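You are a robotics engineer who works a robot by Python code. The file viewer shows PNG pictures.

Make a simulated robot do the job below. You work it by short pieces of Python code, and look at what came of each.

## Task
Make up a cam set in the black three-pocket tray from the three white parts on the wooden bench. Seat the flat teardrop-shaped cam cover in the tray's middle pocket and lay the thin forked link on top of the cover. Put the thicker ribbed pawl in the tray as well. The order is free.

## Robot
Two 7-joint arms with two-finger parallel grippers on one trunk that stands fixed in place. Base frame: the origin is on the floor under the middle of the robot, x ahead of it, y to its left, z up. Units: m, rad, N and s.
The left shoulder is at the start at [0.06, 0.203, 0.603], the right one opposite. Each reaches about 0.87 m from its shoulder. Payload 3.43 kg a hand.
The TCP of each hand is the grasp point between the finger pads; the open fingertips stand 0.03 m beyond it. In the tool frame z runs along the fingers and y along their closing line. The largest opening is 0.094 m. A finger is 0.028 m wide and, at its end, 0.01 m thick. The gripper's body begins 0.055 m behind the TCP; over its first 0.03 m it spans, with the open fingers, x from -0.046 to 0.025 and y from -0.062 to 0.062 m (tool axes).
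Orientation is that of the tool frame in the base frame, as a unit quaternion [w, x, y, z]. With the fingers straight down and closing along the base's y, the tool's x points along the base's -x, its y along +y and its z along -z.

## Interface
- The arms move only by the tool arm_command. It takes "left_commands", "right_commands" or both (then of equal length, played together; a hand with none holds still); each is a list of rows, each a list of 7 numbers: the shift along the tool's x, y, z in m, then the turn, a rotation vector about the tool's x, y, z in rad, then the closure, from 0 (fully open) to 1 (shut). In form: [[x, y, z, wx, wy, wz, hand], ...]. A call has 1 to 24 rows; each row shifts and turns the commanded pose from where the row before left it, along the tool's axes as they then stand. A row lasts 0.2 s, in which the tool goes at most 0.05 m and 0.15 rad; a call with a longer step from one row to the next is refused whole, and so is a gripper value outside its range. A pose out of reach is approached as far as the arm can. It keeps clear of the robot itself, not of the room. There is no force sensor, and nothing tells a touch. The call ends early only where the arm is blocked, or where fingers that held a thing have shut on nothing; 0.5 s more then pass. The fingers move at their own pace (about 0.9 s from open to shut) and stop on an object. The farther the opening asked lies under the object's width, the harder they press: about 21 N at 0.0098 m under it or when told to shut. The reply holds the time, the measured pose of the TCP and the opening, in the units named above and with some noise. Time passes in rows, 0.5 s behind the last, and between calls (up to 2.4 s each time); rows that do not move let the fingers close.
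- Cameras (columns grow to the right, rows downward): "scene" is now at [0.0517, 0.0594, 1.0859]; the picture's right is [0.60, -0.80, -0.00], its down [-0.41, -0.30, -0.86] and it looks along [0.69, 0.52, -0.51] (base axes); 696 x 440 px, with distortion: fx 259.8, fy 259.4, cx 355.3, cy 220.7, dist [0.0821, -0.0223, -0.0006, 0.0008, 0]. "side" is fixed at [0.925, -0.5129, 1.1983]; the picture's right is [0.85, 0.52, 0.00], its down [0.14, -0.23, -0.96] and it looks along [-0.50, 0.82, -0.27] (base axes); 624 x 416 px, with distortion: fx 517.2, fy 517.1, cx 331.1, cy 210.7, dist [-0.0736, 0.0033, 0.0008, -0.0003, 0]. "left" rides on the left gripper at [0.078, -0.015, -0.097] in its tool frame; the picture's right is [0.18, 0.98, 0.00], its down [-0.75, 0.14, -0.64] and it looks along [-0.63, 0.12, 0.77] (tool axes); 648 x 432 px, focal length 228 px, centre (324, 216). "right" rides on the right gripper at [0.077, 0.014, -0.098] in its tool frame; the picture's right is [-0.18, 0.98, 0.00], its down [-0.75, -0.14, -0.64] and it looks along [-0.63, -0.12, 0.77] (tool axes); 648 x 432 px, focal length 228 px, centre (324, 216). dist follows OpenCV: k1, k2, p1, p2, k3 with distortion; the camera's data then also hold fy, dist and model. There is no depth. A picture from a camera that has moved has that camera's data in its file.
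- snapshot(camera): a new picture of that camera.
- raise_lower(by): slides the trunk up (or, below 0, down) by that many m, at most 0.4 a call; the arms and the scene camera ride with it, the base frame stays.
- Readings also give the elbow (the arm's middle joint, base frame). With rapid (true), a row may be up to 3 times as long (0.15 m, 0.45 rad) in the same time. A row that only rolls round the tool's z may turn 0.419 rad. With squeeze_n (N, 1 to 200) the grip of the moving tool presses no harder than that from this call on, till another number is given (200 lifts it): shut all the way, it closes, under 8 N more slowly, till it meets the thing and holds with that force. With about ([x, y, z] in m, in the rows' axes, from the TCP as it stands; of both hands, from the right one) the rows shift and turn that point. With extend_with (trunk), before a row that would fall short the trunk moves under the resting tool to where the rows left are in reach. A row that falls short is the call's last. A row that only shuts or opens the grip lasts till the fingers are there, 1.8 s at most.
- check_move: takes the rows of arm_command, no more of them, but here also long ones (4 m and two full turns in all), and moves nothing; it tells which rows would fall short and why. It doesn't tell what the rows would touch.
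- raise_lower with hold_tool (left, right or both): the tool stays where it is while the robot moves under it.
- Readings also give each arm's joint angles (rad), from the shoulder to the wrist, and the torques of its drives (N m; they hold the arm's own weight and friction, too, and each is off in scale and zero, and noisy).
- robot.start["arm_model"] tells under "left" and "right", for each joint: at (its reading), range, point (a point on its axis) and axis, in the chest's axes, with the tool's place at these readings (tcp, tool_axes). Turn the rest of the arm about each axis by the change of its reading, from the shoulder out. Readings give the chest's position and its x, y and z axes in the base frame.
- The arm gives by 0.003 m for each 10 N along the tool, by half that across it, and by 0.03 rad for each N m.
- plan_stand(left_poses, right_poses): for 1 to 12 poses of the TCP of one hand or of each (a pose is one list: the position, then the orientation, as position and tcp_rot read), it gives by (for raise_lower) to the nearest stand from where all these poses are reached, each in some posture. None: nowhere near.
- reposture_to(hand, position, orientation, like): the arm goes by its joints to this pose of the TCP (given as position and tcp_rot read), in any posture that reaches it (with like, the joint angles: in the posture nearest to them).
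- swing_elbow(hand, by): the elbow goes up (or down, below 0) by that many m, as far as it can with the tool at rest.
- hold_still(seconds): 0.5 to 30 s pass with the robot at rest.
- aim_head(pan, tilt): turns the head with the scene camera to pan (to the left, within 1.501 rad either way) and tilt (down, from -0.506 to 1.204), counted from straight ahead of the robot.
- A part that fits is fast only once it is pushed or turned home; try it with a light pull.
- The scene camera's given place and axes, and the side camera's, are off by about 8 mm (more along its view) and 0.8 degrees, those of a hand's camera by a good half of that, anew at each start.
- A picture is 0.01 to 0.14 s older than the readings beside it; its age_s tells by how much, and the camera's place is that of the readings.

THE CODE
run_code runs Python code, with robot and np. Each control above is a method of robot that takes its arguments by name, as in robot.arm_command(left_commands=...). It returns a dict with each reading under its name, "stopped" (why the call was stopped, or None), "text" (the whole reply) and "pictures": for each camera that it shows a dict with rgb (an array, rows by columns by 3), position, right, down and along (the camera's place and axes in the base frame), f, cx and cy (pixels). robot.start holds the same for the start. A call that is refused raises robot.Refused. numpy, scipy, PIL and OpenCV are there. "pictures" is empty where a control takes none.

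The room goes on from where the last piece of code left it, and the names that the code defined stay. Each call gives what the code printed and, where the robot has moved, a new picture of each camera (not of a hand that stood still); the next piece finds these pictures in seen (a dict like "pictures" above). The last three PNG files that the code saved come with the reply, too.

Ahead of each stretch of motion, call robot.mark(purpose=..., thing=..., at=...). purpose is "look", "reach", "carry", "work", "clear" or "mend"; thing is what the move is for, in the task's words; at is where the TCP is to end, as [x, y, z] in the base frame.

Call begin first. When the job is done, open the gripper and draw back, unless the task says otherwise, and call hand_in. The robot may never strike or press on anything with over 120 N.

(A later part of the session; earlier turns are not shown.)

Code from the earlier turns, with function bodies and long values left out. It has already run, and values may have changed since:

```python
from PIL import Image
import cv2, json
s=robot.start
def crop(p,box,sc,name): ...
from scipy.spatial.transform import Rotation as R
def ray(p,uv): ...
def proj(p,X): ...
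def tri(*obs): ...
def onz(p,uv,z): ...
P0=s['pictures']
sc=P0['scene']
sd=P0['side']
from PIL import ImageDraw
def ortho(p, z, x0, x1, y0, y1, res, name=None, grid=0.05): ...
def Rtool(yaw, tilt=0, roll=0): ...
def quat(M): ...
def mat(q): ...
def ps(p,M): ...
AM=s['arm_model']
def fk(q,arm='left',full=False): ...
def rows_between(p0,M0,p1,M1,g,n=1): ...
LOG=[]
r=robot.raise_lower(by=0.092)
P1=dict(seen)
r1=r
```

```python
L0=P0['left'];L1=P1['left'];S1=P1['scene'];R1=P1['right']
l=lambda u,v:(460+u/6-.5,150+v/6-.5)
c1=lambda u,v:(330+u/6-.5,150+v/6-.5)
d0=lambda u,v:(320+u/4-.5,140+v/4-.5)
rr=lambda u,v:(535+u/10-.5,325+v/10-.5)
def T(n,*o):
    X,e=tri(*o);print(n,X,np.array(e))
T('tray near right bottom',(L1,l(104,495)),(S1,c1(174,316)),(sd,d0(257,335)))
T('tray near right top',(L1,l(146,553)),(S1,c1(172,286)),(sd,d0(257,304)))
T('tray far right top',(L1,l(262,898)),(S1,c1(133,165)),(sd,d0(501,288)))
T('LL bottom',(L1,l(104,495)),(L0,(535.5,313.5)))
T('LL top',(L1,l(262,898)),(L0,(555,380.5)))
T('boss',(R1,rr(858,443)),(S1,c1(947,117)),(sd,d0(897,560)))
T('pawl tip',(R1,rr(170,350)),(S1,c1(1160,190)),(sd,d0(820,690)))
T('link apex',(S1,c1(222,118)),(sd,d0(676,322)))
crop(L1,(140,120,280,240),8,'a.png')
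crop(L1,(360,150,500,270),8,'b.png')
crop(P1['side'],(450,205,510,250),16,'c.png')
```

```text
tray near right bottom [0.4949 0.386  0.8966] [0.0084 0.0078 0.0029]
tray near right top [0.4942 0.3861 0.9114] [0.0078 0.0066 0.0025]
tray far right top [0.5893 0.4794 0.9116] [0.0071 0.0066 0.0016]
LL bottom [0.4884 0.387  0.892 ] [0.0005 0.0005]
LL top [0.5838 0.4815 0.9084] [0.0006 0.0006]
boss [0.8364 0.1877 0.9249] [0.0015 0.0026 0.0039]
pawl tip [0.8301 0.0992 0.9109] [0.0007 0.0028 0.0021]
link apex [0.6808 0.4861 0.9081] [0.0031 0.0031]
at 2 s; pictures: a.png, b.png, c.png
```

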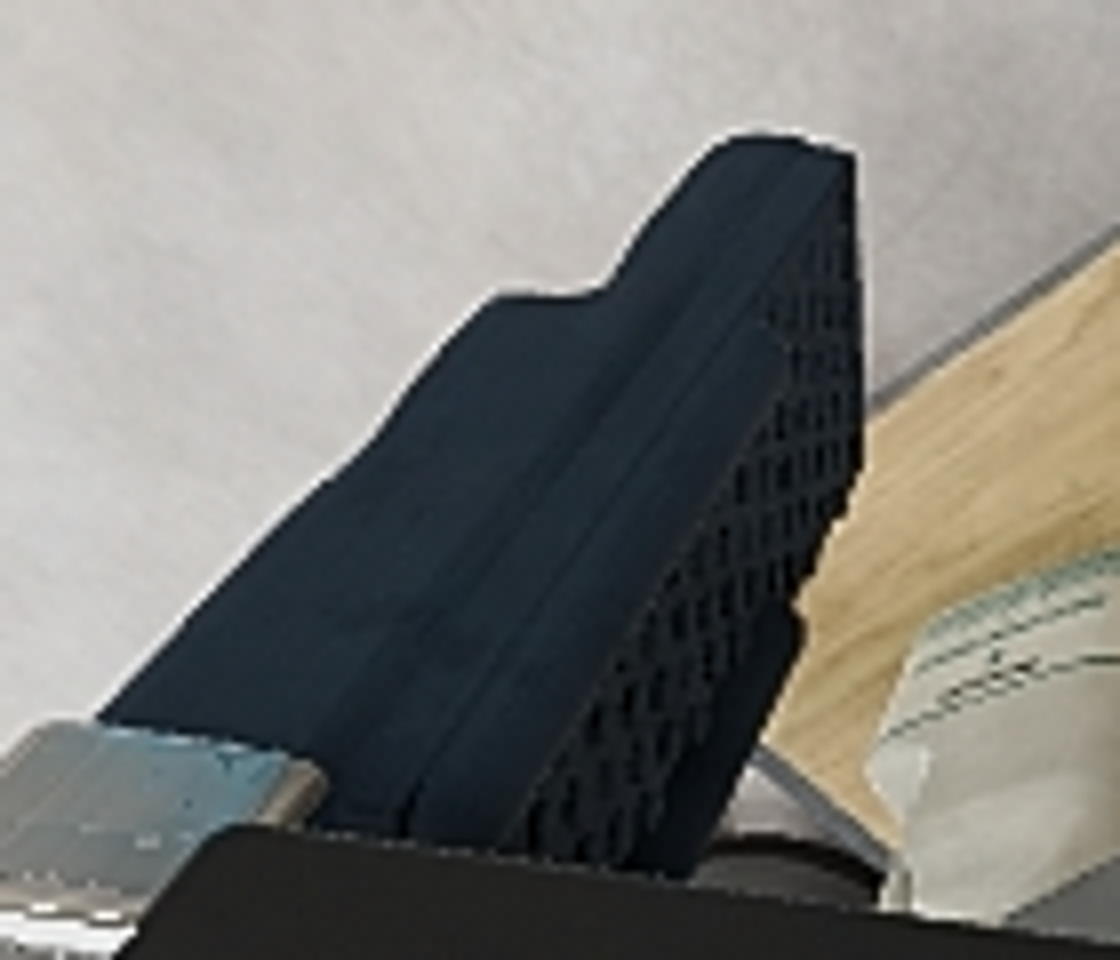

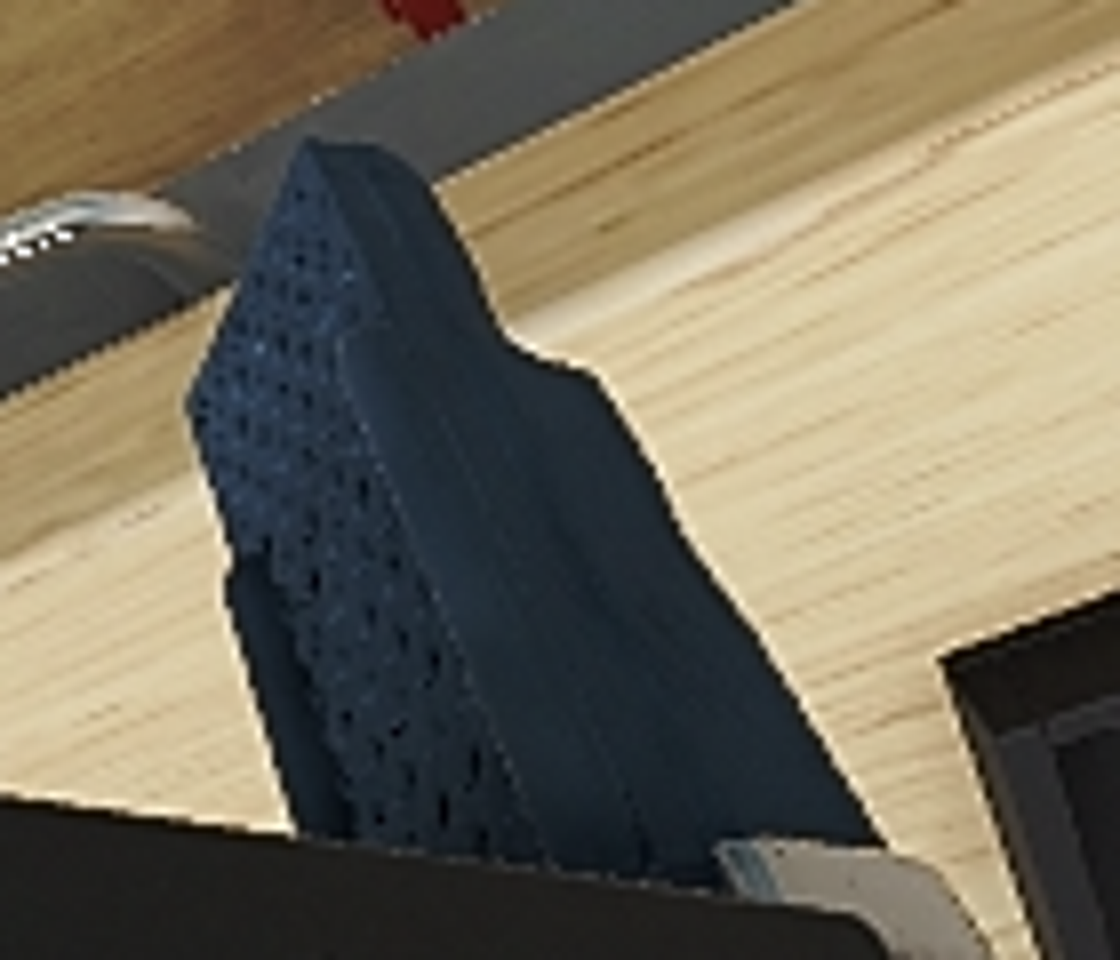

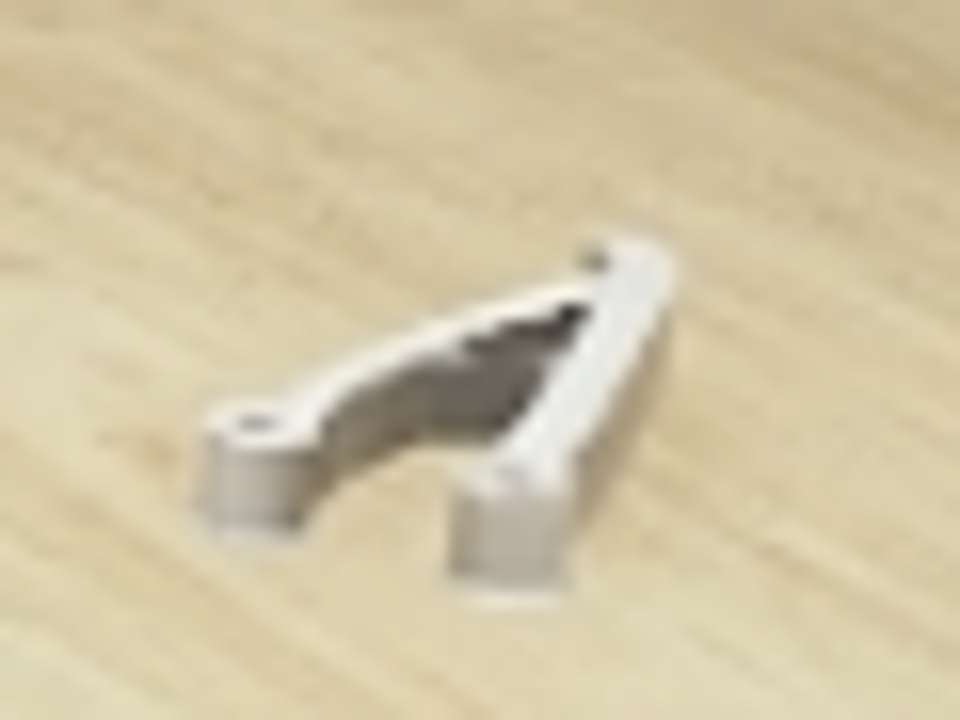

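```python
def camtool(rd,p,arm='left'):
    M=mat(rd[arm+'_tcp_rot']);t=np.array(rd[arm+'_position'])
    q=dict(p);q['position']=M.T@(p['position']-t)
    for k in('right','down','along'):q[k]=M.T@p[k]
    return q
ct=camtool(s,L0);print({k:v for k,v in ct.items() if k!='rgb'})
ct1=camtool(r1,L1);print({k:v for k,v in ct1.items() if k!='rgb'})
FC=[(246.4,138.5),(247.75,177.6),(397.6,166.4),(382.6,200.1)]
for uv in FC: print(onz(ct,uv,0.03))
for uv in [(180.5,247.5),(250.5,256.5),(402.5,275.5),(460,283.5)]:
    o,v=ray(ct,uv);print(o+v*(0.022-o[0])/v[0])
from scipy.optimize import least_squares
CH=np.array([0.0005,-0.0004,0.694]);CM=np.array([[1,0,-0.002],[0,1,0],[0.002,0,1.]]).T
def fkw(q):
    t,M,p=fk(q,full=True);return CH+CM@t,CM@M,CH+p@CM.T
print(fkw(r1['left_joint angles']),r1['left_position'],r1['left_elbow'])
print(fk(np.zeros(7),full=True))
```

```text
{'position': array([ 0.0779, -0.0143, -0.096 ]), 'right': array([0.1848, 0.9828, 0.0009]), 'down': array([-0.7527,  0.1421, -0.6428]), 'along': array([-0.6318,  0.1182,  0.766 ]), 'f': 227.6, 'cx': 324.0, 'cy': 216.0, 'age_s': 0.038}
{'position': array([ 0.078 , -0.0147, -0.0975]), 'right': array([0.1849, 0.9828, 0.0009]), 'down': array([-0.7524,  0.1422, -0.6432]), 'along': array([-0.6323,  0.1182,  0.7657]), 'f': 227.6, 'cx': 324.0, 'cy': 216.0, 'age_s': 0.038}
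[ 0.0218 -0.0483  0.03  ]
[-0.0038 -0.0482  0.03  ]
[0.0212 0.042  0.03  ]
[-0.0047  0.0418  0.03  ]
[ 0.022  -0.0459 -0.0517]
[ 0.022  -0.0261 -0.0519]
[ 0.022   0.0218 -0.0523]
[ 0.022   0.0418 -0.0528]
(array([0.422 , 0.2023, 0.9778]), array([[-1.    , -0.0007, -0.0014],
       [-0.0007,  1.    , -0.0003],
       [ 0.0014, -0.0003, -1.    ]]), array([[0.0593, 0.1469, 0.543 ],
       [0.0593, 0.2024, 0.6951],
       [0.0787, 0.2272, 0.7931],
       [0.1566, 0.269 , 1.0195],
       [0.2346, 0.2582, 1.0931],
       [0.4223, 0.2024, 1.1828],
       [0.4222, 0.2024, 1.1128]])) [0.4246, 0.2029, 0.9769] [0.154, 0.2702, 1.0184]
(array([0.0572, 0.4994, 0.8137]), array([[ 1.    ,  0.0006, -0.0019],
       [ 0.0001,  0.9394,  0.3429],
       [ 0.002 , -0.3429,  0.9394]]), array([[ 0.0591,  0.1473, -0.1509],
       [ 0.0588,  0.2028,  0.0012],
       [ 0.0586,  0.2381,  0.0979],
       [ 0.0947,  0.3205,  0.3237],
       [ 0.058 ,  0.3553,  0.4188],
       [ 0.0576,  0.4291,  0.6212],
       [ 0.0575,  0.4532,  0.6869]]))
at 2 s; pictures: none, as the robot has not moved
```

```python
for n,p,uvs in [('L1',L1,[l(0,140),l(345,0),(360,219)]),('S1',S1,[(14,249),(200,234),(400,216),(600,201),(690,194)]),('S0',sc,[(2,197),(250,186),(470,171),(660,160)]),('sd',sd,[d0(45,290),d0(250,545),d0(465,770),(520,385)])]:
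    for uv in uvs:
        X=onz(p,uv,0.897);print(n,X,(X[0]*0.695+X[1]*0.719))
lo=np.array(AM['left']['range'])[:,0];hi=np.array(AM['left']['range'])[:,1]
# fast FK
m=AM['left'];AX=np.array(m['axis']);AX/=np.linalg.norm(AX,axis=1)[:,None];PT=np.array(m['point']);AT=np.array(m['at']);TC=np.array(m['tcp']);TA=np.array(m['tool_axes']).T
KK=[np.array([[0,-a[2],a[1]],[a[2],0,-a[0]],[-a[1],a[0],0]]) for a in AX];K2=[k@k for k in KK];I3=np.eye(3)
def fkw(q):
    Rm=CM.copy();t=CH.copy();pts=np.zeros((7,3));ax=np.zeros((7,3))
    for i in range(7):
        pts[i]=Rm@PT[i]+t;ax[i]=Rm@AX[i];d=q[i]-AT[i]
        Ri=I3+np.sin(d)*KK[i]+(1-np.cos(d))*K2[i]
        t=t+Rm@(PT[i]-Ri@PT[i]);Rm=Rm@Ri
    return Rm@TC+t,Rm@TA,pts,ax
def ik(p,M,q,it=60,mar=0.01):
    q=np.array(q,float)
    for k in range(it):
        t,Mm,pts,ax=fkw(q)
        E=M@Mm.T;e=np.r_[p-t,0.2*cv2.Rodrigues(E)[0].ravel()]
        if np.linalg.norm(e)<1e-4:break
        J=np.vstack([np.cross(ax,t-pts).T,0.2*ax.T]);free=np.ones(7,bool)
        for _ in range(3):
            Jf=J*free;dq=Jf.T@np.linalg.solve(Jf@Jf.T+1e-4*np.eye(6),e)
            b=((q>=hi-mar)&(dq>0))|((q<=lo+mar)&(dq<0))
            if not b.any():break
            free&=~b
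        dq*=min(1,0.3/max(abs(dq).max(),1e-9));q=np.clip(q+dq,lo+mar,hi-mar);q[3]=max(q[3],0.25)
    return q,np.linalg.norm(e)
NS=np.array([0.695,0.719,0]);ZB=0.897;SE=0.52
def clr(q):
    t,M,pts,ax=fkw(q);best=9
    for a,b in((pts[1],pts[3]),(pts[3],pts[4]),(pts[4],pts[5])):
        X=a+np.linspace(0,1,30)[:,None]*(b-a);ds=np.maximum(SE-X@NS,0);dz=np.maximum(X[:,2]-ZB,0);best=min(best,np.hypot(ds,dz).min())
    return best
qn=np.array(r1['left_joint angles'])
def test(n,corner,yaw,tilt,roll=0):
    M=Rtool(yaw,tilt,roll);p=np.array(corner)-M@np.array([0.013*np.sign(tilt),0,0.03])
    best=None
    for k in range(4):
        qq=qn.copy();qq[0]=0.3*k-0.3;qq[6]=np.radians(yaw-30)
        q,e=ik(p,M,qq)
        if best is None or e<best[1]-1e-4:best=(q,e)
    q,e=best;print(n,yaw,tilt,roll,'err %.4f'%e,np.round(q,2),'clr %.3f'%clr(q),'D %.3f'%np.linalg.norm(p-0.205*M[:,2]-fkw(q)[2][1]))
for t in (0,10,20,30):test('cover',[0.265,0.635,0.899],128,t)
for t in (0,-10):test('cover',[0.265,0.635,0.899],-52,t)
for t in (0,5,10,15,20,50):test('tray',[0.475,0.495,0.903],45,t)
for y,t in ((20,35),(20,40),(45,45),(55,45),(55,50),(60,50),(65,50),(70,52)):test('link',[0.68,0.43,0.899],y,t)
for y,t in ((0,55),(0,58),(0,60),(0,63),(15,63)):test('pawl',[0.836,0.188,0.916],y,t)
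```

```text
L1 [0.4221 0.3233 0.897 ] 0.5257831581859442
L1 [0.3938 0.3575 0.897 ] 0.5307292813802463
L1 [0.4896 0.2526 0.897 ] 0.5219509176657784
S1 [0.0113 0.7525 0.897 ] 0.5488997359340304
S1 [0.2154 0.5532 0.897 ] 0.547455915321218
S1 [0.5079 0.278  0.897 ] 0.5528830459424172
S1 [ 0.8389 -0.0531  0.897 ] 0.5449092651414593
S1 [ 1.0012 -0.2139  0.897 ] 0.5419963885506474
S0 [0.0366 0.7379 0.897 ] 0.5559890400751799
S0 [0.2936 0.4796 0.897 ] 0.5489129558884333
S0 [0.6109 0.1821 0.897 ] 0.5555296770441365
S0 [ 0.8942 -0.1147  0.897 ] 0.539017464348665
sd [0.367  0.3957 0.897 ] 0.5395199336591686
sd [0.6154 0.1374 0.897 ] 0.5264670068669152
sd [0.7453 0.0166 0.897 ] 0.5298689613047561
sd [ 0.8558 -0.0425  0.897 ] 0.5641888255175881
cover 128 0 0 err 0.0000 [ 0.43  0.27 -0.84  0.64  0.09  1.98  1.07] clr 0.152 D 0.650
cover 128 10 0 err 0.0001 [ 0.3   0.21 -0.77  0.76 -0.2   1.86  1.13] clr 0.172 D 0.640
cover 128 20 0 err 0.0000 [ 0.17  0.13 -0.66  0.92 -0.51  1.77  1.26] clr 0.186 D 0.624
cover 128 30 0 err 0.0000 [ 0.1   0.07 -0.57  1.07 -0.77  1.72  1.4 ] clr 0.184 D 0.605
cover -52 0 0 err 0.0000 [ 0.43  0.28 -0.84  0.64  0.09  1.98 -2.08] clr 0.152 D 0.650
cover -52 -10 0 err 0.0001 [ 0.3   0.21 -0.77  0.76 -0.2   1.86 -2.02] clr 0.172 D 0.640
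tray 45 0 0 err 0.0127 [ 0.07  0.49 -0.63  0.48 -0.    2.    0.17] clr 0.120 D 0.674
tray 45 5 0 err 0.0053 [ 0.11  0.53 -0.61  0.38 -0.    2.    0.16] clr 0.105 D 0.669
tray 45 10 0 err 0.0001 [ 0.11  0.4  -0.34  0.59 -0.26  1.85  0.25] clr 0.138 D 0.653
tray 45 15 0 err 0.0000 [ 0.04  0.29 -0.33  0.8  -0.34  1.68  0.31] clr 0.169 D 0.636
tray 45 20 0 err 0.0001 [-0.01  0.2  -0.32  0.97 -0.42  1.55  0.37] clr 0.188 D 0.618
tray 45 50 0 err 0.0001 [-0.14 -0.16 -0.21  1.65 -1.01  0.98  0.87] clr 0.167 D 0.502
link 20 35 0 err 0.0572 [ 0.08  0.8   0.12  0.25 -0.56  1.54  0.03] clr 0.054 D 0.672
link 20 40 0 err 0.0000 [-0.02  0.56 -0.23  0.61 -0.3   1.21  0.09] clr 0.115 D 0.651
link 45 45 0 err 0.0000 [-0.15  0.59 -0.27  0.69 -0.68  1.22  0.67] clr 0.128 D 0.646
link 55 45 0 err 0.0000 [-0.14  0.73 -0.27  0.45 -0.74  1.39  0.77] clr 0.103 D 0.660
link 55 50 0 err 0.0000 [-0.21  0.61 -0.3   0.73 -0.86  1.24  0.91] clr 0.128 D 0.643
link 60 50 0 err 0.0001 [-0.2   0.69 -0.29  0.6  -0.88  1.33  0.95] clr 0.116 D 0.652
link 65 50 0 err 0.0001 [-0.16  0.81 -0.29  0.37 -0.88  1.46  0.93] clr 0.092 D 0.662
link 70 52 0 err 0.0285 [-0.11  0.92  0.06  0.25 -1.26  1.57  0.94] clr 0.064 D 0.668
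pawl 0 55 0 err 0.1776 [-0.24  1.11  0.21  0.25 -0.62  1.2  -0.04] clr 0.041 D 0.696
pawl 0 58 0 err 0.1315 [-0.23  1.07  0.22  0.25 -0.64  1.1   0.01] clr 0.051 D 0.685
pawl 0 60 0 err 0.0960 [-0.22  1.05  0.22  0.25 -0.65  1.03  0.04] clr 0.057 D 0.677
pawl 0 63 0 err 0.0236 [-0.2   0.99  0.21  0.25 -0.67  0.92  0.1 ] clr 0.072 D 0.666
pawl 15 63 0 err 0.0845 [-0.29  1.08  0.21  0.25 -0.99  1.02  0.41] clr 0.070 D 0.675
at 2 s; pictures: none, as the robot has not moved
```

```python
def cur(rd): return np.array(rd['left_position']),mat(rd['left_tcp_rot'])
pc,Mc=cur(r1)
def pose(corner,yaw,tilt,roll=0,cx=0.013):
    M=Rtool(yaw,tilt,roll);return np.array(corner,float)-M@np.array([cx,0,0.03]),M
def chk(way,p0=None,M0=None,n=4):
    p0=pc if p0 is None else p0;M0=Mc if M0 is None else M0;rows=[]
    for p,M in way:
        rows+=rows_between(p0,M0,p,M,0,n);p0,M0=p,M
    return robot.check_move(left_commands=rows)['text']
for y,t in ((0,55),(0,58),(0,60),(0,62),(0,64),(0,66),(0,68)):print('pawl',y,t,chk([pose([0.836,0.188,0.916],y,t)],n=8))
for y,t in ((55,50),(60,50),(65,50),(70,52),(75,53)):print('link',y,t,chk([pose([0.68,0.43,0.899],y,t)],n=8))
for t in (0,5,10,15):print('tray',t,chk([pose([0.42,0.42,0.96],45,30),pose([0.475,0.495,0.903],45,t)]))
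for y,t in ((128,10),(128,20),(128,0),(-52,0)):print('cover',y,t,chk([pose([0.42,0.42,0.96],45,30),pose([0.265,0.635,0.899],y,t)]))
```

```text
pawl 0 55 left hand would fall short: row 6, 7, 8 (row 6: the arm is stretched; short by 0.012 m and 0.017 rad; no clear posture reaches the last pose from here; it does with the tool turned by [0.0, -0.524, 0.0] rad about the base axes; with extend_with the robot looks for a place from which the rows are in reach)
pawl 0 58 left hand would fall short: row 7, 8 (row 7: the arm is stretched; short by 0.017 m and 0.035 rad; no clear posture reaches the last pose from here; it does with the tool turned by [0.0, -0.524, 0.0] rad about the base axes; with extend_with the robot looks for a place from which the rows are in reach)
pawl 0 60 left hand would fall short: row 8 (row 8: the arm is stretched; short by 0.038 m and 0.105 rad; no clear posture reaches the last pose from here; it does with the tool turned by [0.0, -0.524, 0.0] rad about the base axes; with extend_with the robot looks for a place from which the rows are in reach)
pawl 0 62 left hand would fall short: row 8 (row 8: the arm is stretched; short by 0.014 m and 0.035 rad; no clear posture reaches the last pose from here; it does with the tool turned by [0.0, -0.524, 0.0] rad about the base axes; with extend_with the robot looks for a place from which the rows are in reach)
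pawl 0 64 every row is in reach
pawl 0 66 every row is in reach
pawl 0 68 every row is in reach
link 55 50 every row is in reach
link 60 50 every row is in reach
link 65 50 every row is in reach
link 70 52 left hand would fall short: row 8 (row 8: the arm is stretched; short by 0.006 m and 0.017 rad; no clear posture reaches the last pose from here; it does with the tool turned by [0.14, -0.175, -0.14] rad about the base axes; with extend_with the robot looks for a place from which the rows are in reach)
link 75 53 left hand would fall short: row 8 (row 8: the arm is stretched; short by 0.02 m and 0.087 rad; no clear posture reaches the last pose from here; it does with the tool turned by [-0.087, -0.297, -0.419] rad about the base axes; with extend_with the robot looks for a place from which the rows are in reach)
tray 0 left hand would fall short: row 8 (row 8: joint 6 at its end (1 is at the shoulder); short by 0.021 m and 0.087 rad; no clear posture reaches the last pose from here; it does with the tool turned by [0.367, -0.367, 0.0] rad about the base axes; with extend_with the robot looks for a place from which the rows are in reach)
tray 5 left hand would fall short: row 8 (row 8: joint 6 at its end (1 is at the shoulder); short by 0.005 m and 0.017 rad; no clear posture reaches the last pose from here; it does with the tool turned by [0.524, 0.0, 0.035] rad about the base axes; with extend_with the robot looks for a place from which the rows are in reach)
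tray 10 every row is in reach
tray 15 every row is in reach
cover 128 10 every row is in reach
cover 128 20 every row is in reach
cover 128 0 every row is in reach
cover -52 0 every row is in reach
at 2 s; pictures: scene, side
```

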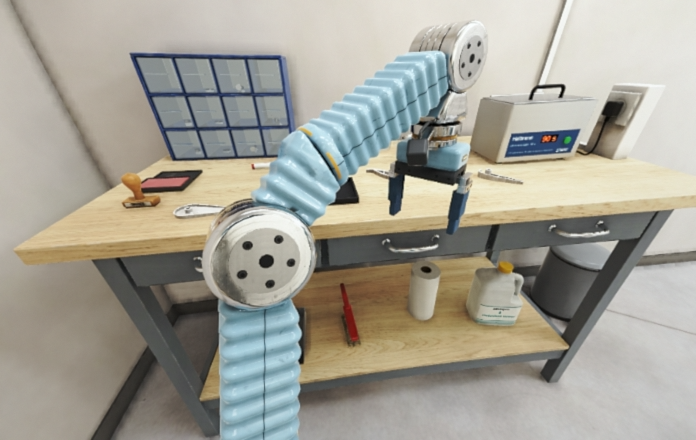

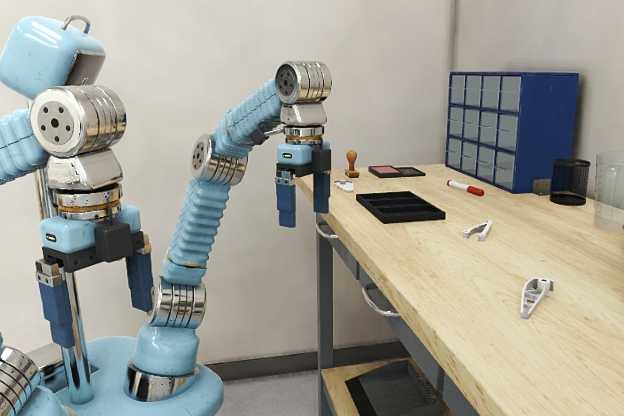

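```python
def avg(cam,n=8):
    ps_=[robot.snapshot(camera=cam) for _ in range(n)]
    p=dict(ps_[0]['pictures'][cam]);p['rgb']=np.mean([x['pictures'][cam]['rgb'].astype(float) for x in ps_],0).round().astype('u1');return p,ps_
sdA,_=avg('side',4);S1A,x=avg('scene',4);print(x[0]['text'],x[0].keys())
crop(sdA,(325,170,365,200),24,'a.png')
crop(S1A,(165,195,230,230),16,'b.png')
crop(sdA,(505,268,570,328),16,'c.png')
for uv in [(465.4,230.9),(481.1,234.1),(489.2,220.1)]:print(onz(sd,uv,0.909))
```

```text
taken dict_keys(['stopped', 'text', 'taken', 'pictures'])
[0.6658 0.38   0.909 ]
[0.6959 0.3764 0.909 ]
[0.6848 0.4724 0.909 ]
at 2 s; pictures: a.png, b.png, c.png
```

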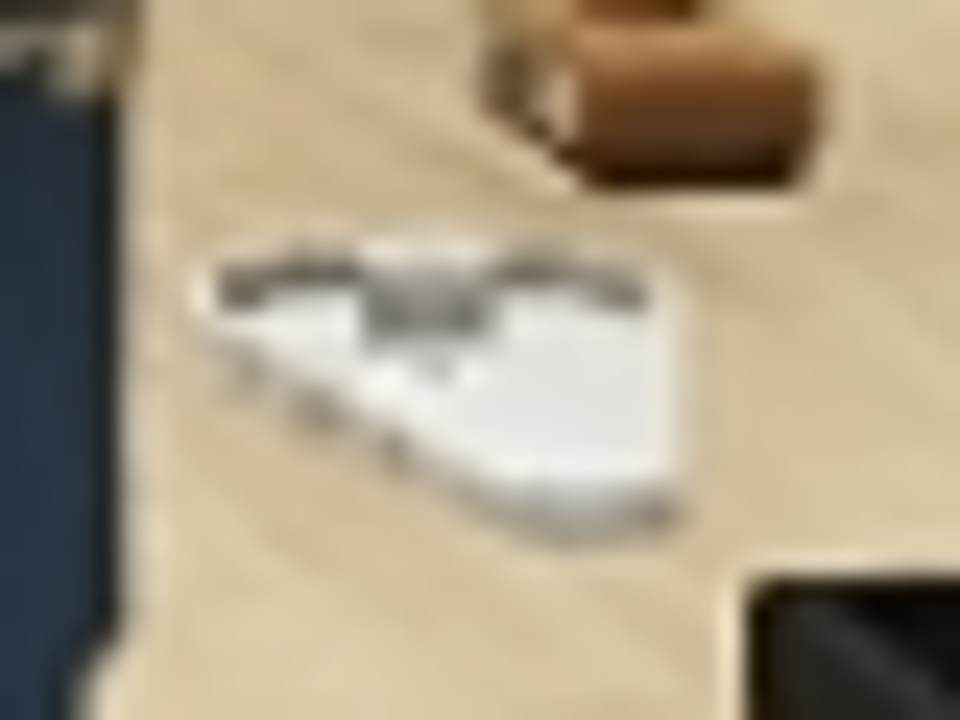

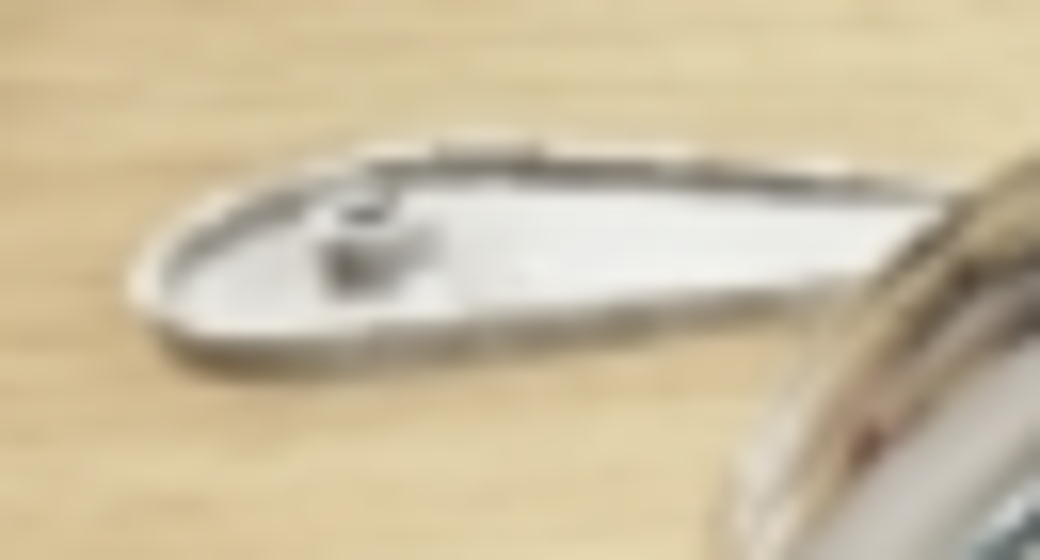

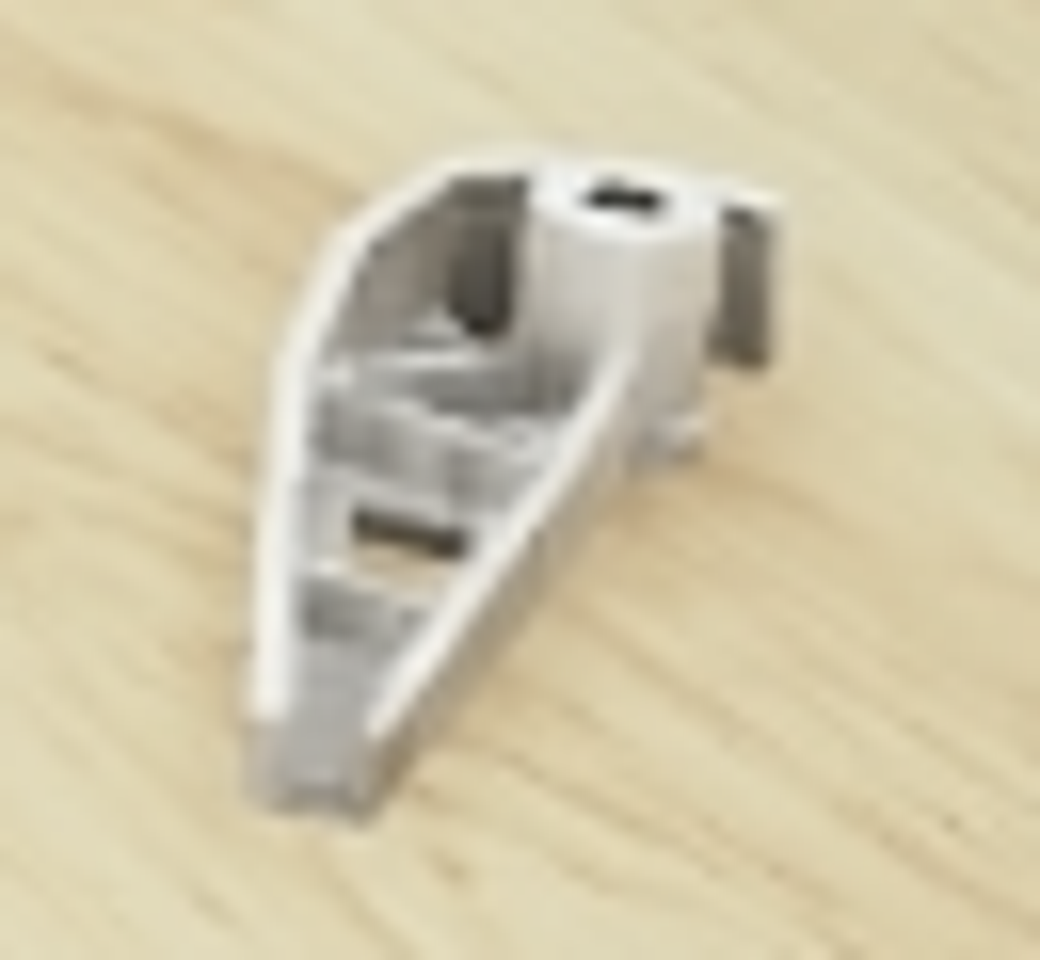

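```python
from scipy.interpolate import PchipInterpolator
from scipy.spatial.transform import Slerp, RotationSpline
sn=[robot.snapshot(camera='left')['pictures']['left'] for _ in range(4)]
for p in sn:print(p['position'],p['along'])
def path(way,v=0.035,w=0.11,ref=np.array([0,0,0.03]),ease=True,nmin=2):
    # way: list of (p,M,g), first = start. Smooth path of the fingertip point.
    X=np.array([p+M@ref for p,M,g in way]);G=np.array([g for p,M,g in way])
    Rs=R.from_matrix([M for p,M,g in way])
    d=[max(np.linalg.norm(X[i+1]-X[i])/v,(Rs[i].inv()*Rs[i+1]).magnitude()/w,0.5) for i in range(len(way)-1)]
    t=np.r_[0,np.cumsum(d)]
    fx=PchipInterpolator(t,X);fr=Slerp(t,Rs)
    n=max(nmin,int(np.ceil(t[-1]+(1.4 if ease else 0))))
    wt=np.ones(n)
    if ease and n>=4: wt[0]=0.55;wt[-1]=0.35;wt[-2]=0.7
    elif ease: wt[-1]=0.6
    ts=np.minimum(np.cumsum(wt)/wt.sum()*t[-1],t[-1])
    return [(fx(a)-fr(a).as_matrix()@ref,fr(a).as_matrix(),float(np.interp(a,t,G))) for a in ts]
def torows(p0,M0,ps_):
    rows=[]
    for p,M,g in ps_:
        rows+=rows_between(p0,M0,p,M,g);p0,M0=p,M
    return rows
def gw(width): return float(np.clip(1-width/0.094,0,1))
CMD=[np.array([0.4246,0.2028,0.9771]),Mc.copy(),0.0]
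def plan(way,**k):
    ps_=path([tuple(CMD)]+way,**k);rows=torows(CMD[0],CMD[1],ps_);a=np.array(rows)
    print(len(rows),'rows; max step',np.linalg.norm(a[:,:3],axis=1).max().round(4),np.linalg.norm(a[:,3:6],axis=1).max().round(3))
    return ps_,rows
def simview(p,M,pts,name):
    im=Image.fromarray(L1['rgb']).copy();dr=ImageDraw.Draw(im)
    for poly in pts:
        X=(np.array(poly)-p)@M
        if ((X-ct['position'])@ct['along']).min()<0.01:continue
        uv=proj(ct,X);dr.line([tuple(u) for u in uv]+[tuple(uv[0])],fill=(255,0,255),width=2)
    im.save(name)
TRAY0=[[0.494,0.386,.912],[0.589,0.479,.912],[0.456,0.612,.912],[0.361,0.52,.912]]
COV0=[[0.304,0.591,.9],[0.265,0.675,.9],[0.232,0.68,.9],[0.228,0.645,.9]]
LNK0=[[0.666,0.38,.909],[0.696,0.376,.909],[0.684,0.478,.909]]
PWL0=[[0.83,0.098,.905],[0.815,0.18,.91],[0.845,0.2,.91]]
wA=(np.array([0.365,0.43,0.985]),Rtool(-18,10,16),0.0)
wB=pose([0.272,0.626,0.945],-52,-2,13)+(0.0,)
ps_,rows=plan([wA,wB]);print(robot.check_move(left_commands=rows)['text'])
simview(wA[0],wA[1],[TRAY0,COV0,LNK0,PWL0],'a.png');simview(wB[0],wB[1],[TRAY0,COV0,LNK0,PWL0],'b.png')
```

```text
[0.347  0.1882 1.0747] [ 0.6292  0.1182 -0.7682]
[0.347  0.1882 1.0747] [ 0.6292  0.1182 -0.7682]
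[0.347  0.1882 1.0747] [ 0.6292  0.1182 -0.7682]
[0.347  0.1882 1.0747] [ 0.6292  0.1182 -0.7682]
15 rows; max step 0.0329 0.093
every row is in reach
at 2 s; pictures: scene, side, a.png, b.png
```

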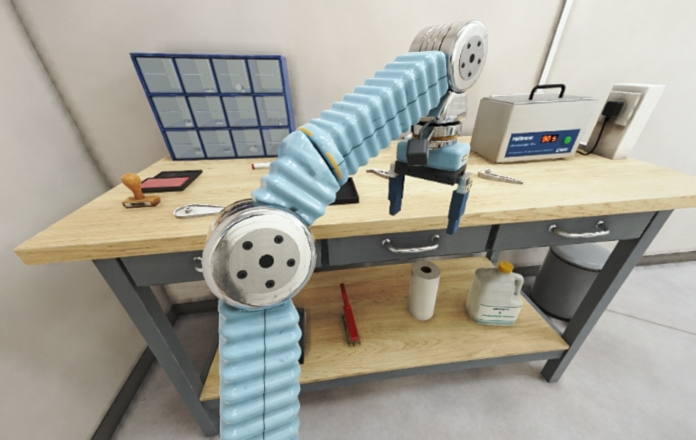

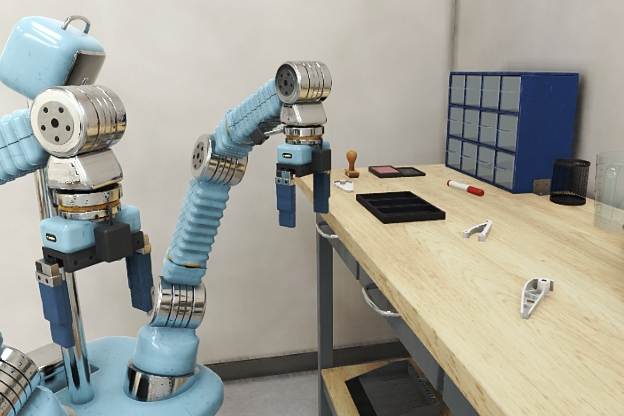

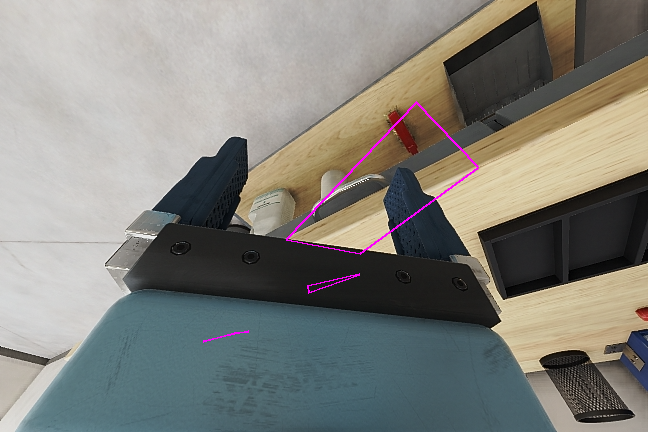

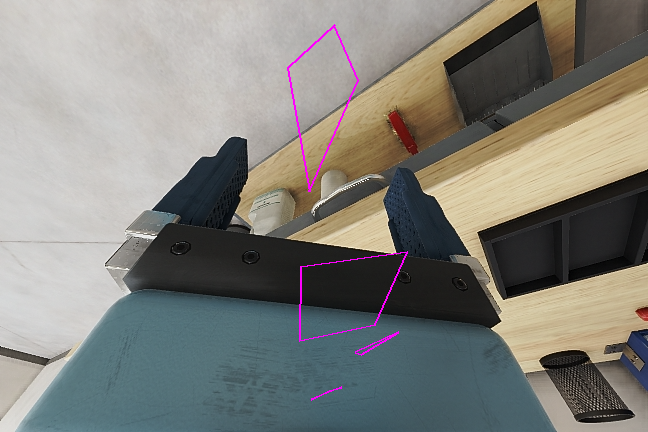

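```python
def go(way,squeeze=None,tail=0,**k):
    ps_,rows=plan(way,**k)
    rows+= [[0,0,0,0,0,0,rows[-1][6]]]*tail
    c=robot.check_move(left_commands=rows)['text']
    if 'every row' not in c: raise Exception(c)
    kw={} if squeeze is None else {'squeeze_n':squeeze}
    r=robot.arm_command(left_commands=rows,**kw)
    CMD[0],CMD[1],CMD[2]=ps_[-1]
    report(r);return r
def report(r):
    LOG.append((r,r['pictures']))
    p,M=cur(r)
    print('#',len(LOG)-1,'stopped',r['stopped'],'t',r['time_s'],'pos',p,'err',(p-CMD[0])*1000,'rot',np.degrees(R.from_matrix(M@CMD[1].T).as_rotvec()),'w',r['left_width'])
    print('  q',r['left_joint angles'],'tau',r['left_joint torques'],'chest',r['chest position'],list(r['pictures']))
robot.mark(purpose="reach",thing="cam cover",at=[0.275,0.622,0.93])
wA=(np.array([0.375,0.43,0.985]),Rtool(-18,12,15),0.0)
r=go([wA])
wB=pose([0.272,0.626,0.945],-52,-2,13)+(gw(0.062),)
if not r['stopped']: r=go([wB])
Image.fromarray(LOG[2][1]['left']['rgb']).resize((1296,864),Image.BICUBIC).save('a.png')
```

```text
9 rows; max step 0.0307 0.063
# 2 stopped None t 4.6 pos [0.3747 0.4298 0.9854] err [-0.3 -0.2  0.4] rot [-0.1365 -0.1221 -0.0571] w 0.0941
  q [-0.283, -0.14, -0.262, 1.232, -0.555, 1.7, -0.545] tau [-2.26, -2.51, 3.8, -5.8, -0.15, -0.33, 0.0] chest [-0.0, -0.0003, 0.695] []
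8 rows; max step 0.0314 0.089
# 3 stopped None t 6.8 pos [0.2754 0.6114 0.9736] err [-0.0091  0.5524 -0.1712] rot [ 0.0709 -0.2796 -0.0351] w 0.0611
  q [0.014, 0.033, -0.843, 0.829, -0.183, 1.78, -1.868] tau [-2.45, -5.39, 2.17, -5.79, -0.05, -0.3, 0.06] chest [0.0005, 0.0005, 0.695] []
Traceback (most recent call last):
  File "code15", line 21, in <module>
    Image.fromarray(LOG[2][1]['left']['rgb']).resize((1296,864),Image.BICUBIC).save('a.png')
                    ~~~~~~~~~^^^^^^^^
KeyError: 'left'
at 7 s; pictures: scene, left, side
```

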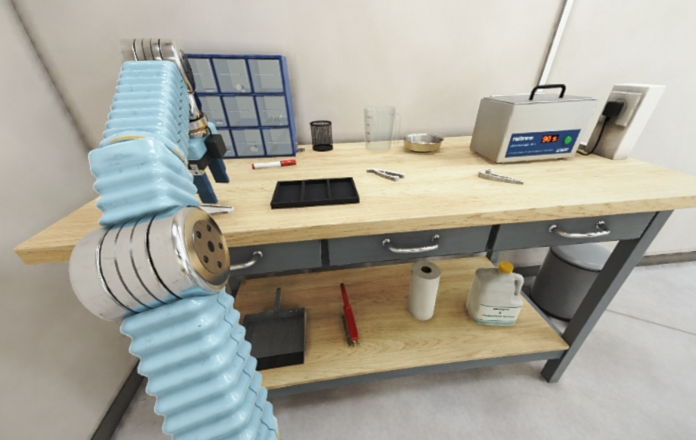

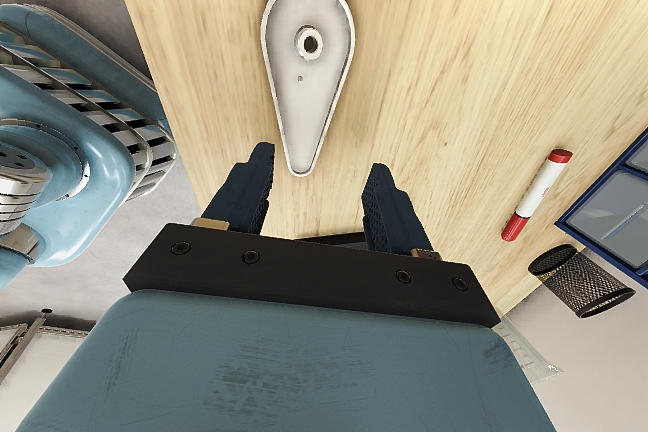

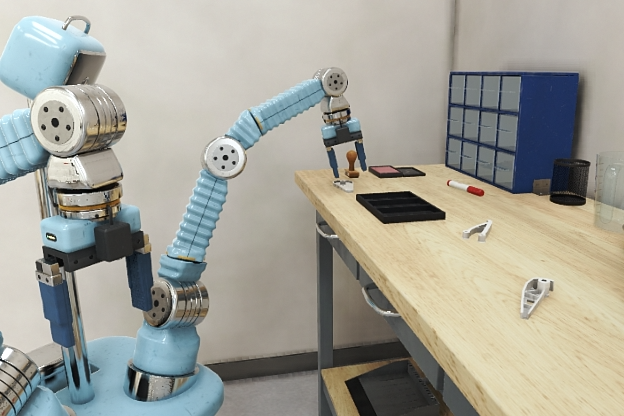

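```python
LOG[3]=(LOG[3][0],dict(seen))
def report(r):
    pics={}
    for c in ('left','side','scene'): pics[c]=robot.snapshot(camera=c)['pictures'][c]
    LOG.append((r,pics))
    p,M=cur(r)
    print('#',len(LOG)-1,'stopped',r['stopped'],'t',r['time_s'],'pos',p,'err',(p-CMD[0])*1000,'rot',np.degrees(R.from_matrix(M@CMD[1].T).as_rotvec()),'w',r['left_width'])
    print('  q',r['left_joint angles'],'tau',r['left_joint torques'],'chest',r['chest position'])
def zoom(p,box,sc,name=None,marks=None,gamma=1,step=10,lines=None):
    a=p['rgb']
    if gamma!=1:a=(255*(a/255.)**gamma).astype('u1')
    im=Image.fromarray(a).crop(box);im=im.resize((im.width*sc,im.height*sc),Image.BICUBIC);dr=ImageDraw.Draw(im,'RGBA')
    f=lambda u,v:((u-box[0]+.5)*sc,(v-box[1]+.5)*sc)
    if step:
        for u in range(-(-box[0]//step)*step,box[2],step):
            dr.text((f(u,0)[0]+2,0),str(u),fill=(255,0,0,255))
            for v in range(-(-box[1]//step)*step,box[3],step):
                x,y=f(u,v);dr.line([(x-2,y),(x+2,y)],fill=(0,200,255,200));dr.line([(x,y-2),(x,y+2)],fill=(0,200,255,200))
        for v in range(-(-box[1]//step)*step,box[3],step):dr.text((0,f(0,v)[1]),str(v),fill=(255,0,0,255))
    if marks is not None:
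        for u,v in marks:
            x,y=f(u,v);dr.ellipse([x-2.5,y-2.5,x+2.5,y+2.5],outline=(255,0,255,255))
    if lines is not None:
        for ln in lines: dr.line([f(u,v) for u,v in ln],fill=(255,0,255,220))
    if name:im.save(name)
    return im
L2=seen['left'];S2=seen['scene'];D2=seen['side']
zoom(L2,(230,0,420,255),5,'a.png',gamma=0.7)
zoom(L2,(485,120,648,330),5,'b.png',gamma=0.8)
zoom(S2,(195,110,415,225),6,'c.png',gamma=0.8)
```

```text
at 7 s; pictures: a.png, b.png, c.png
```

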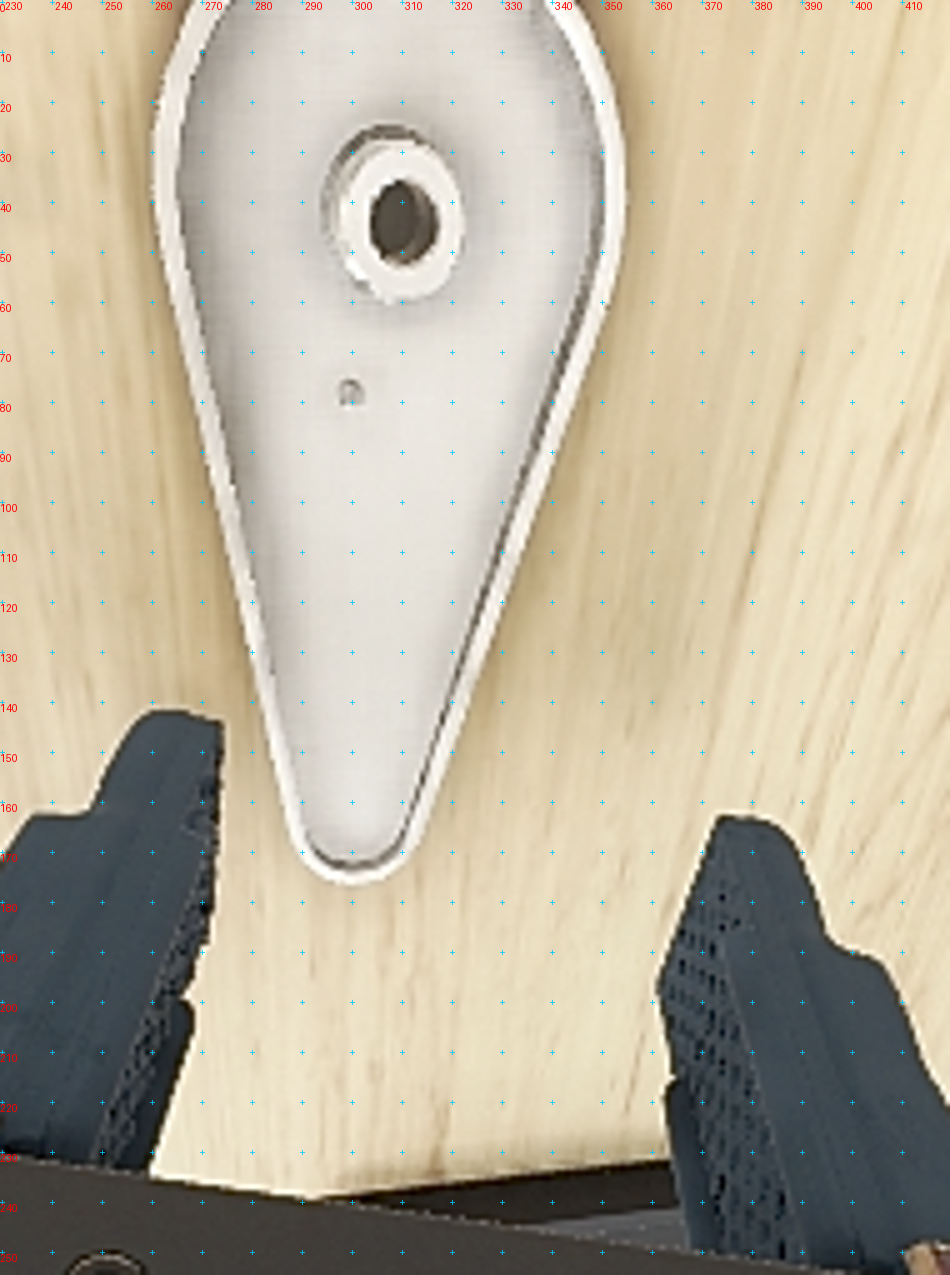

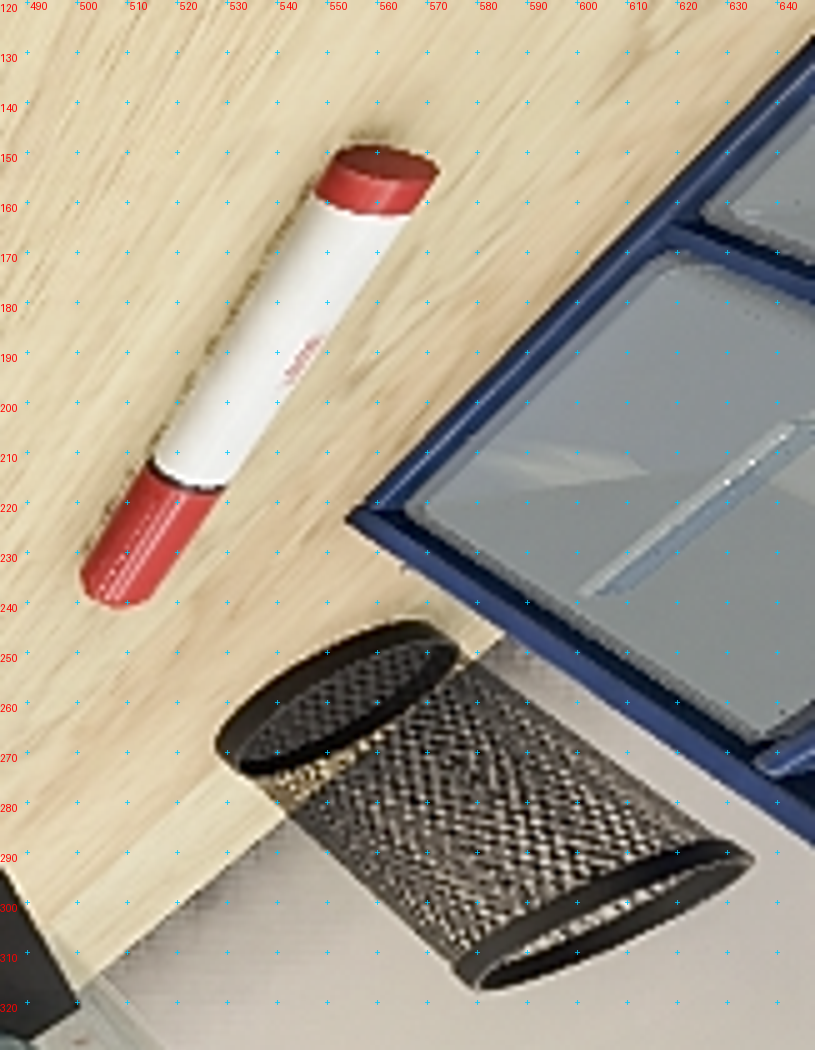

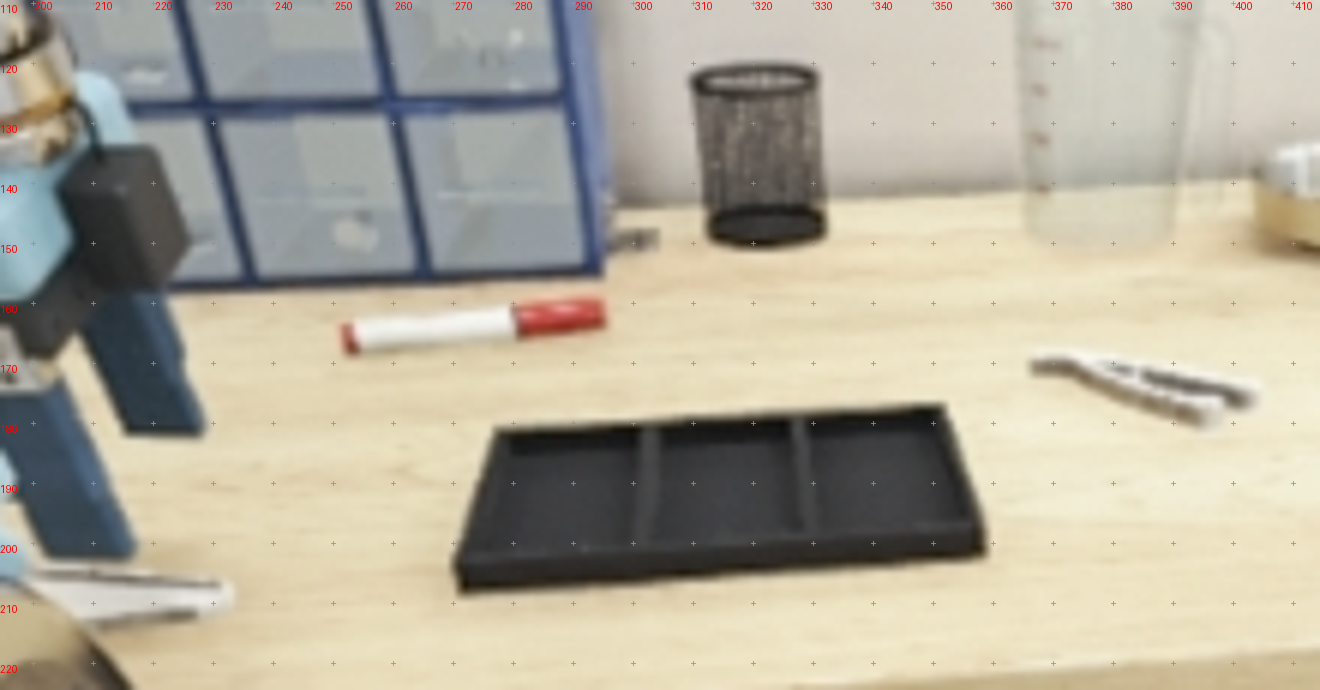

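```python
zoom(D2,(305,60,455,230),6,'a.png',gamma=0.8)
zoom(D2,(435,145,600,215),8,'b.png',gamma=0.8)
zoom(L1,(530,295,648,432),7,'c.png',gamma=0.8)
```

```text
at 7 s; pictures: a.png, b.png, c.png
```

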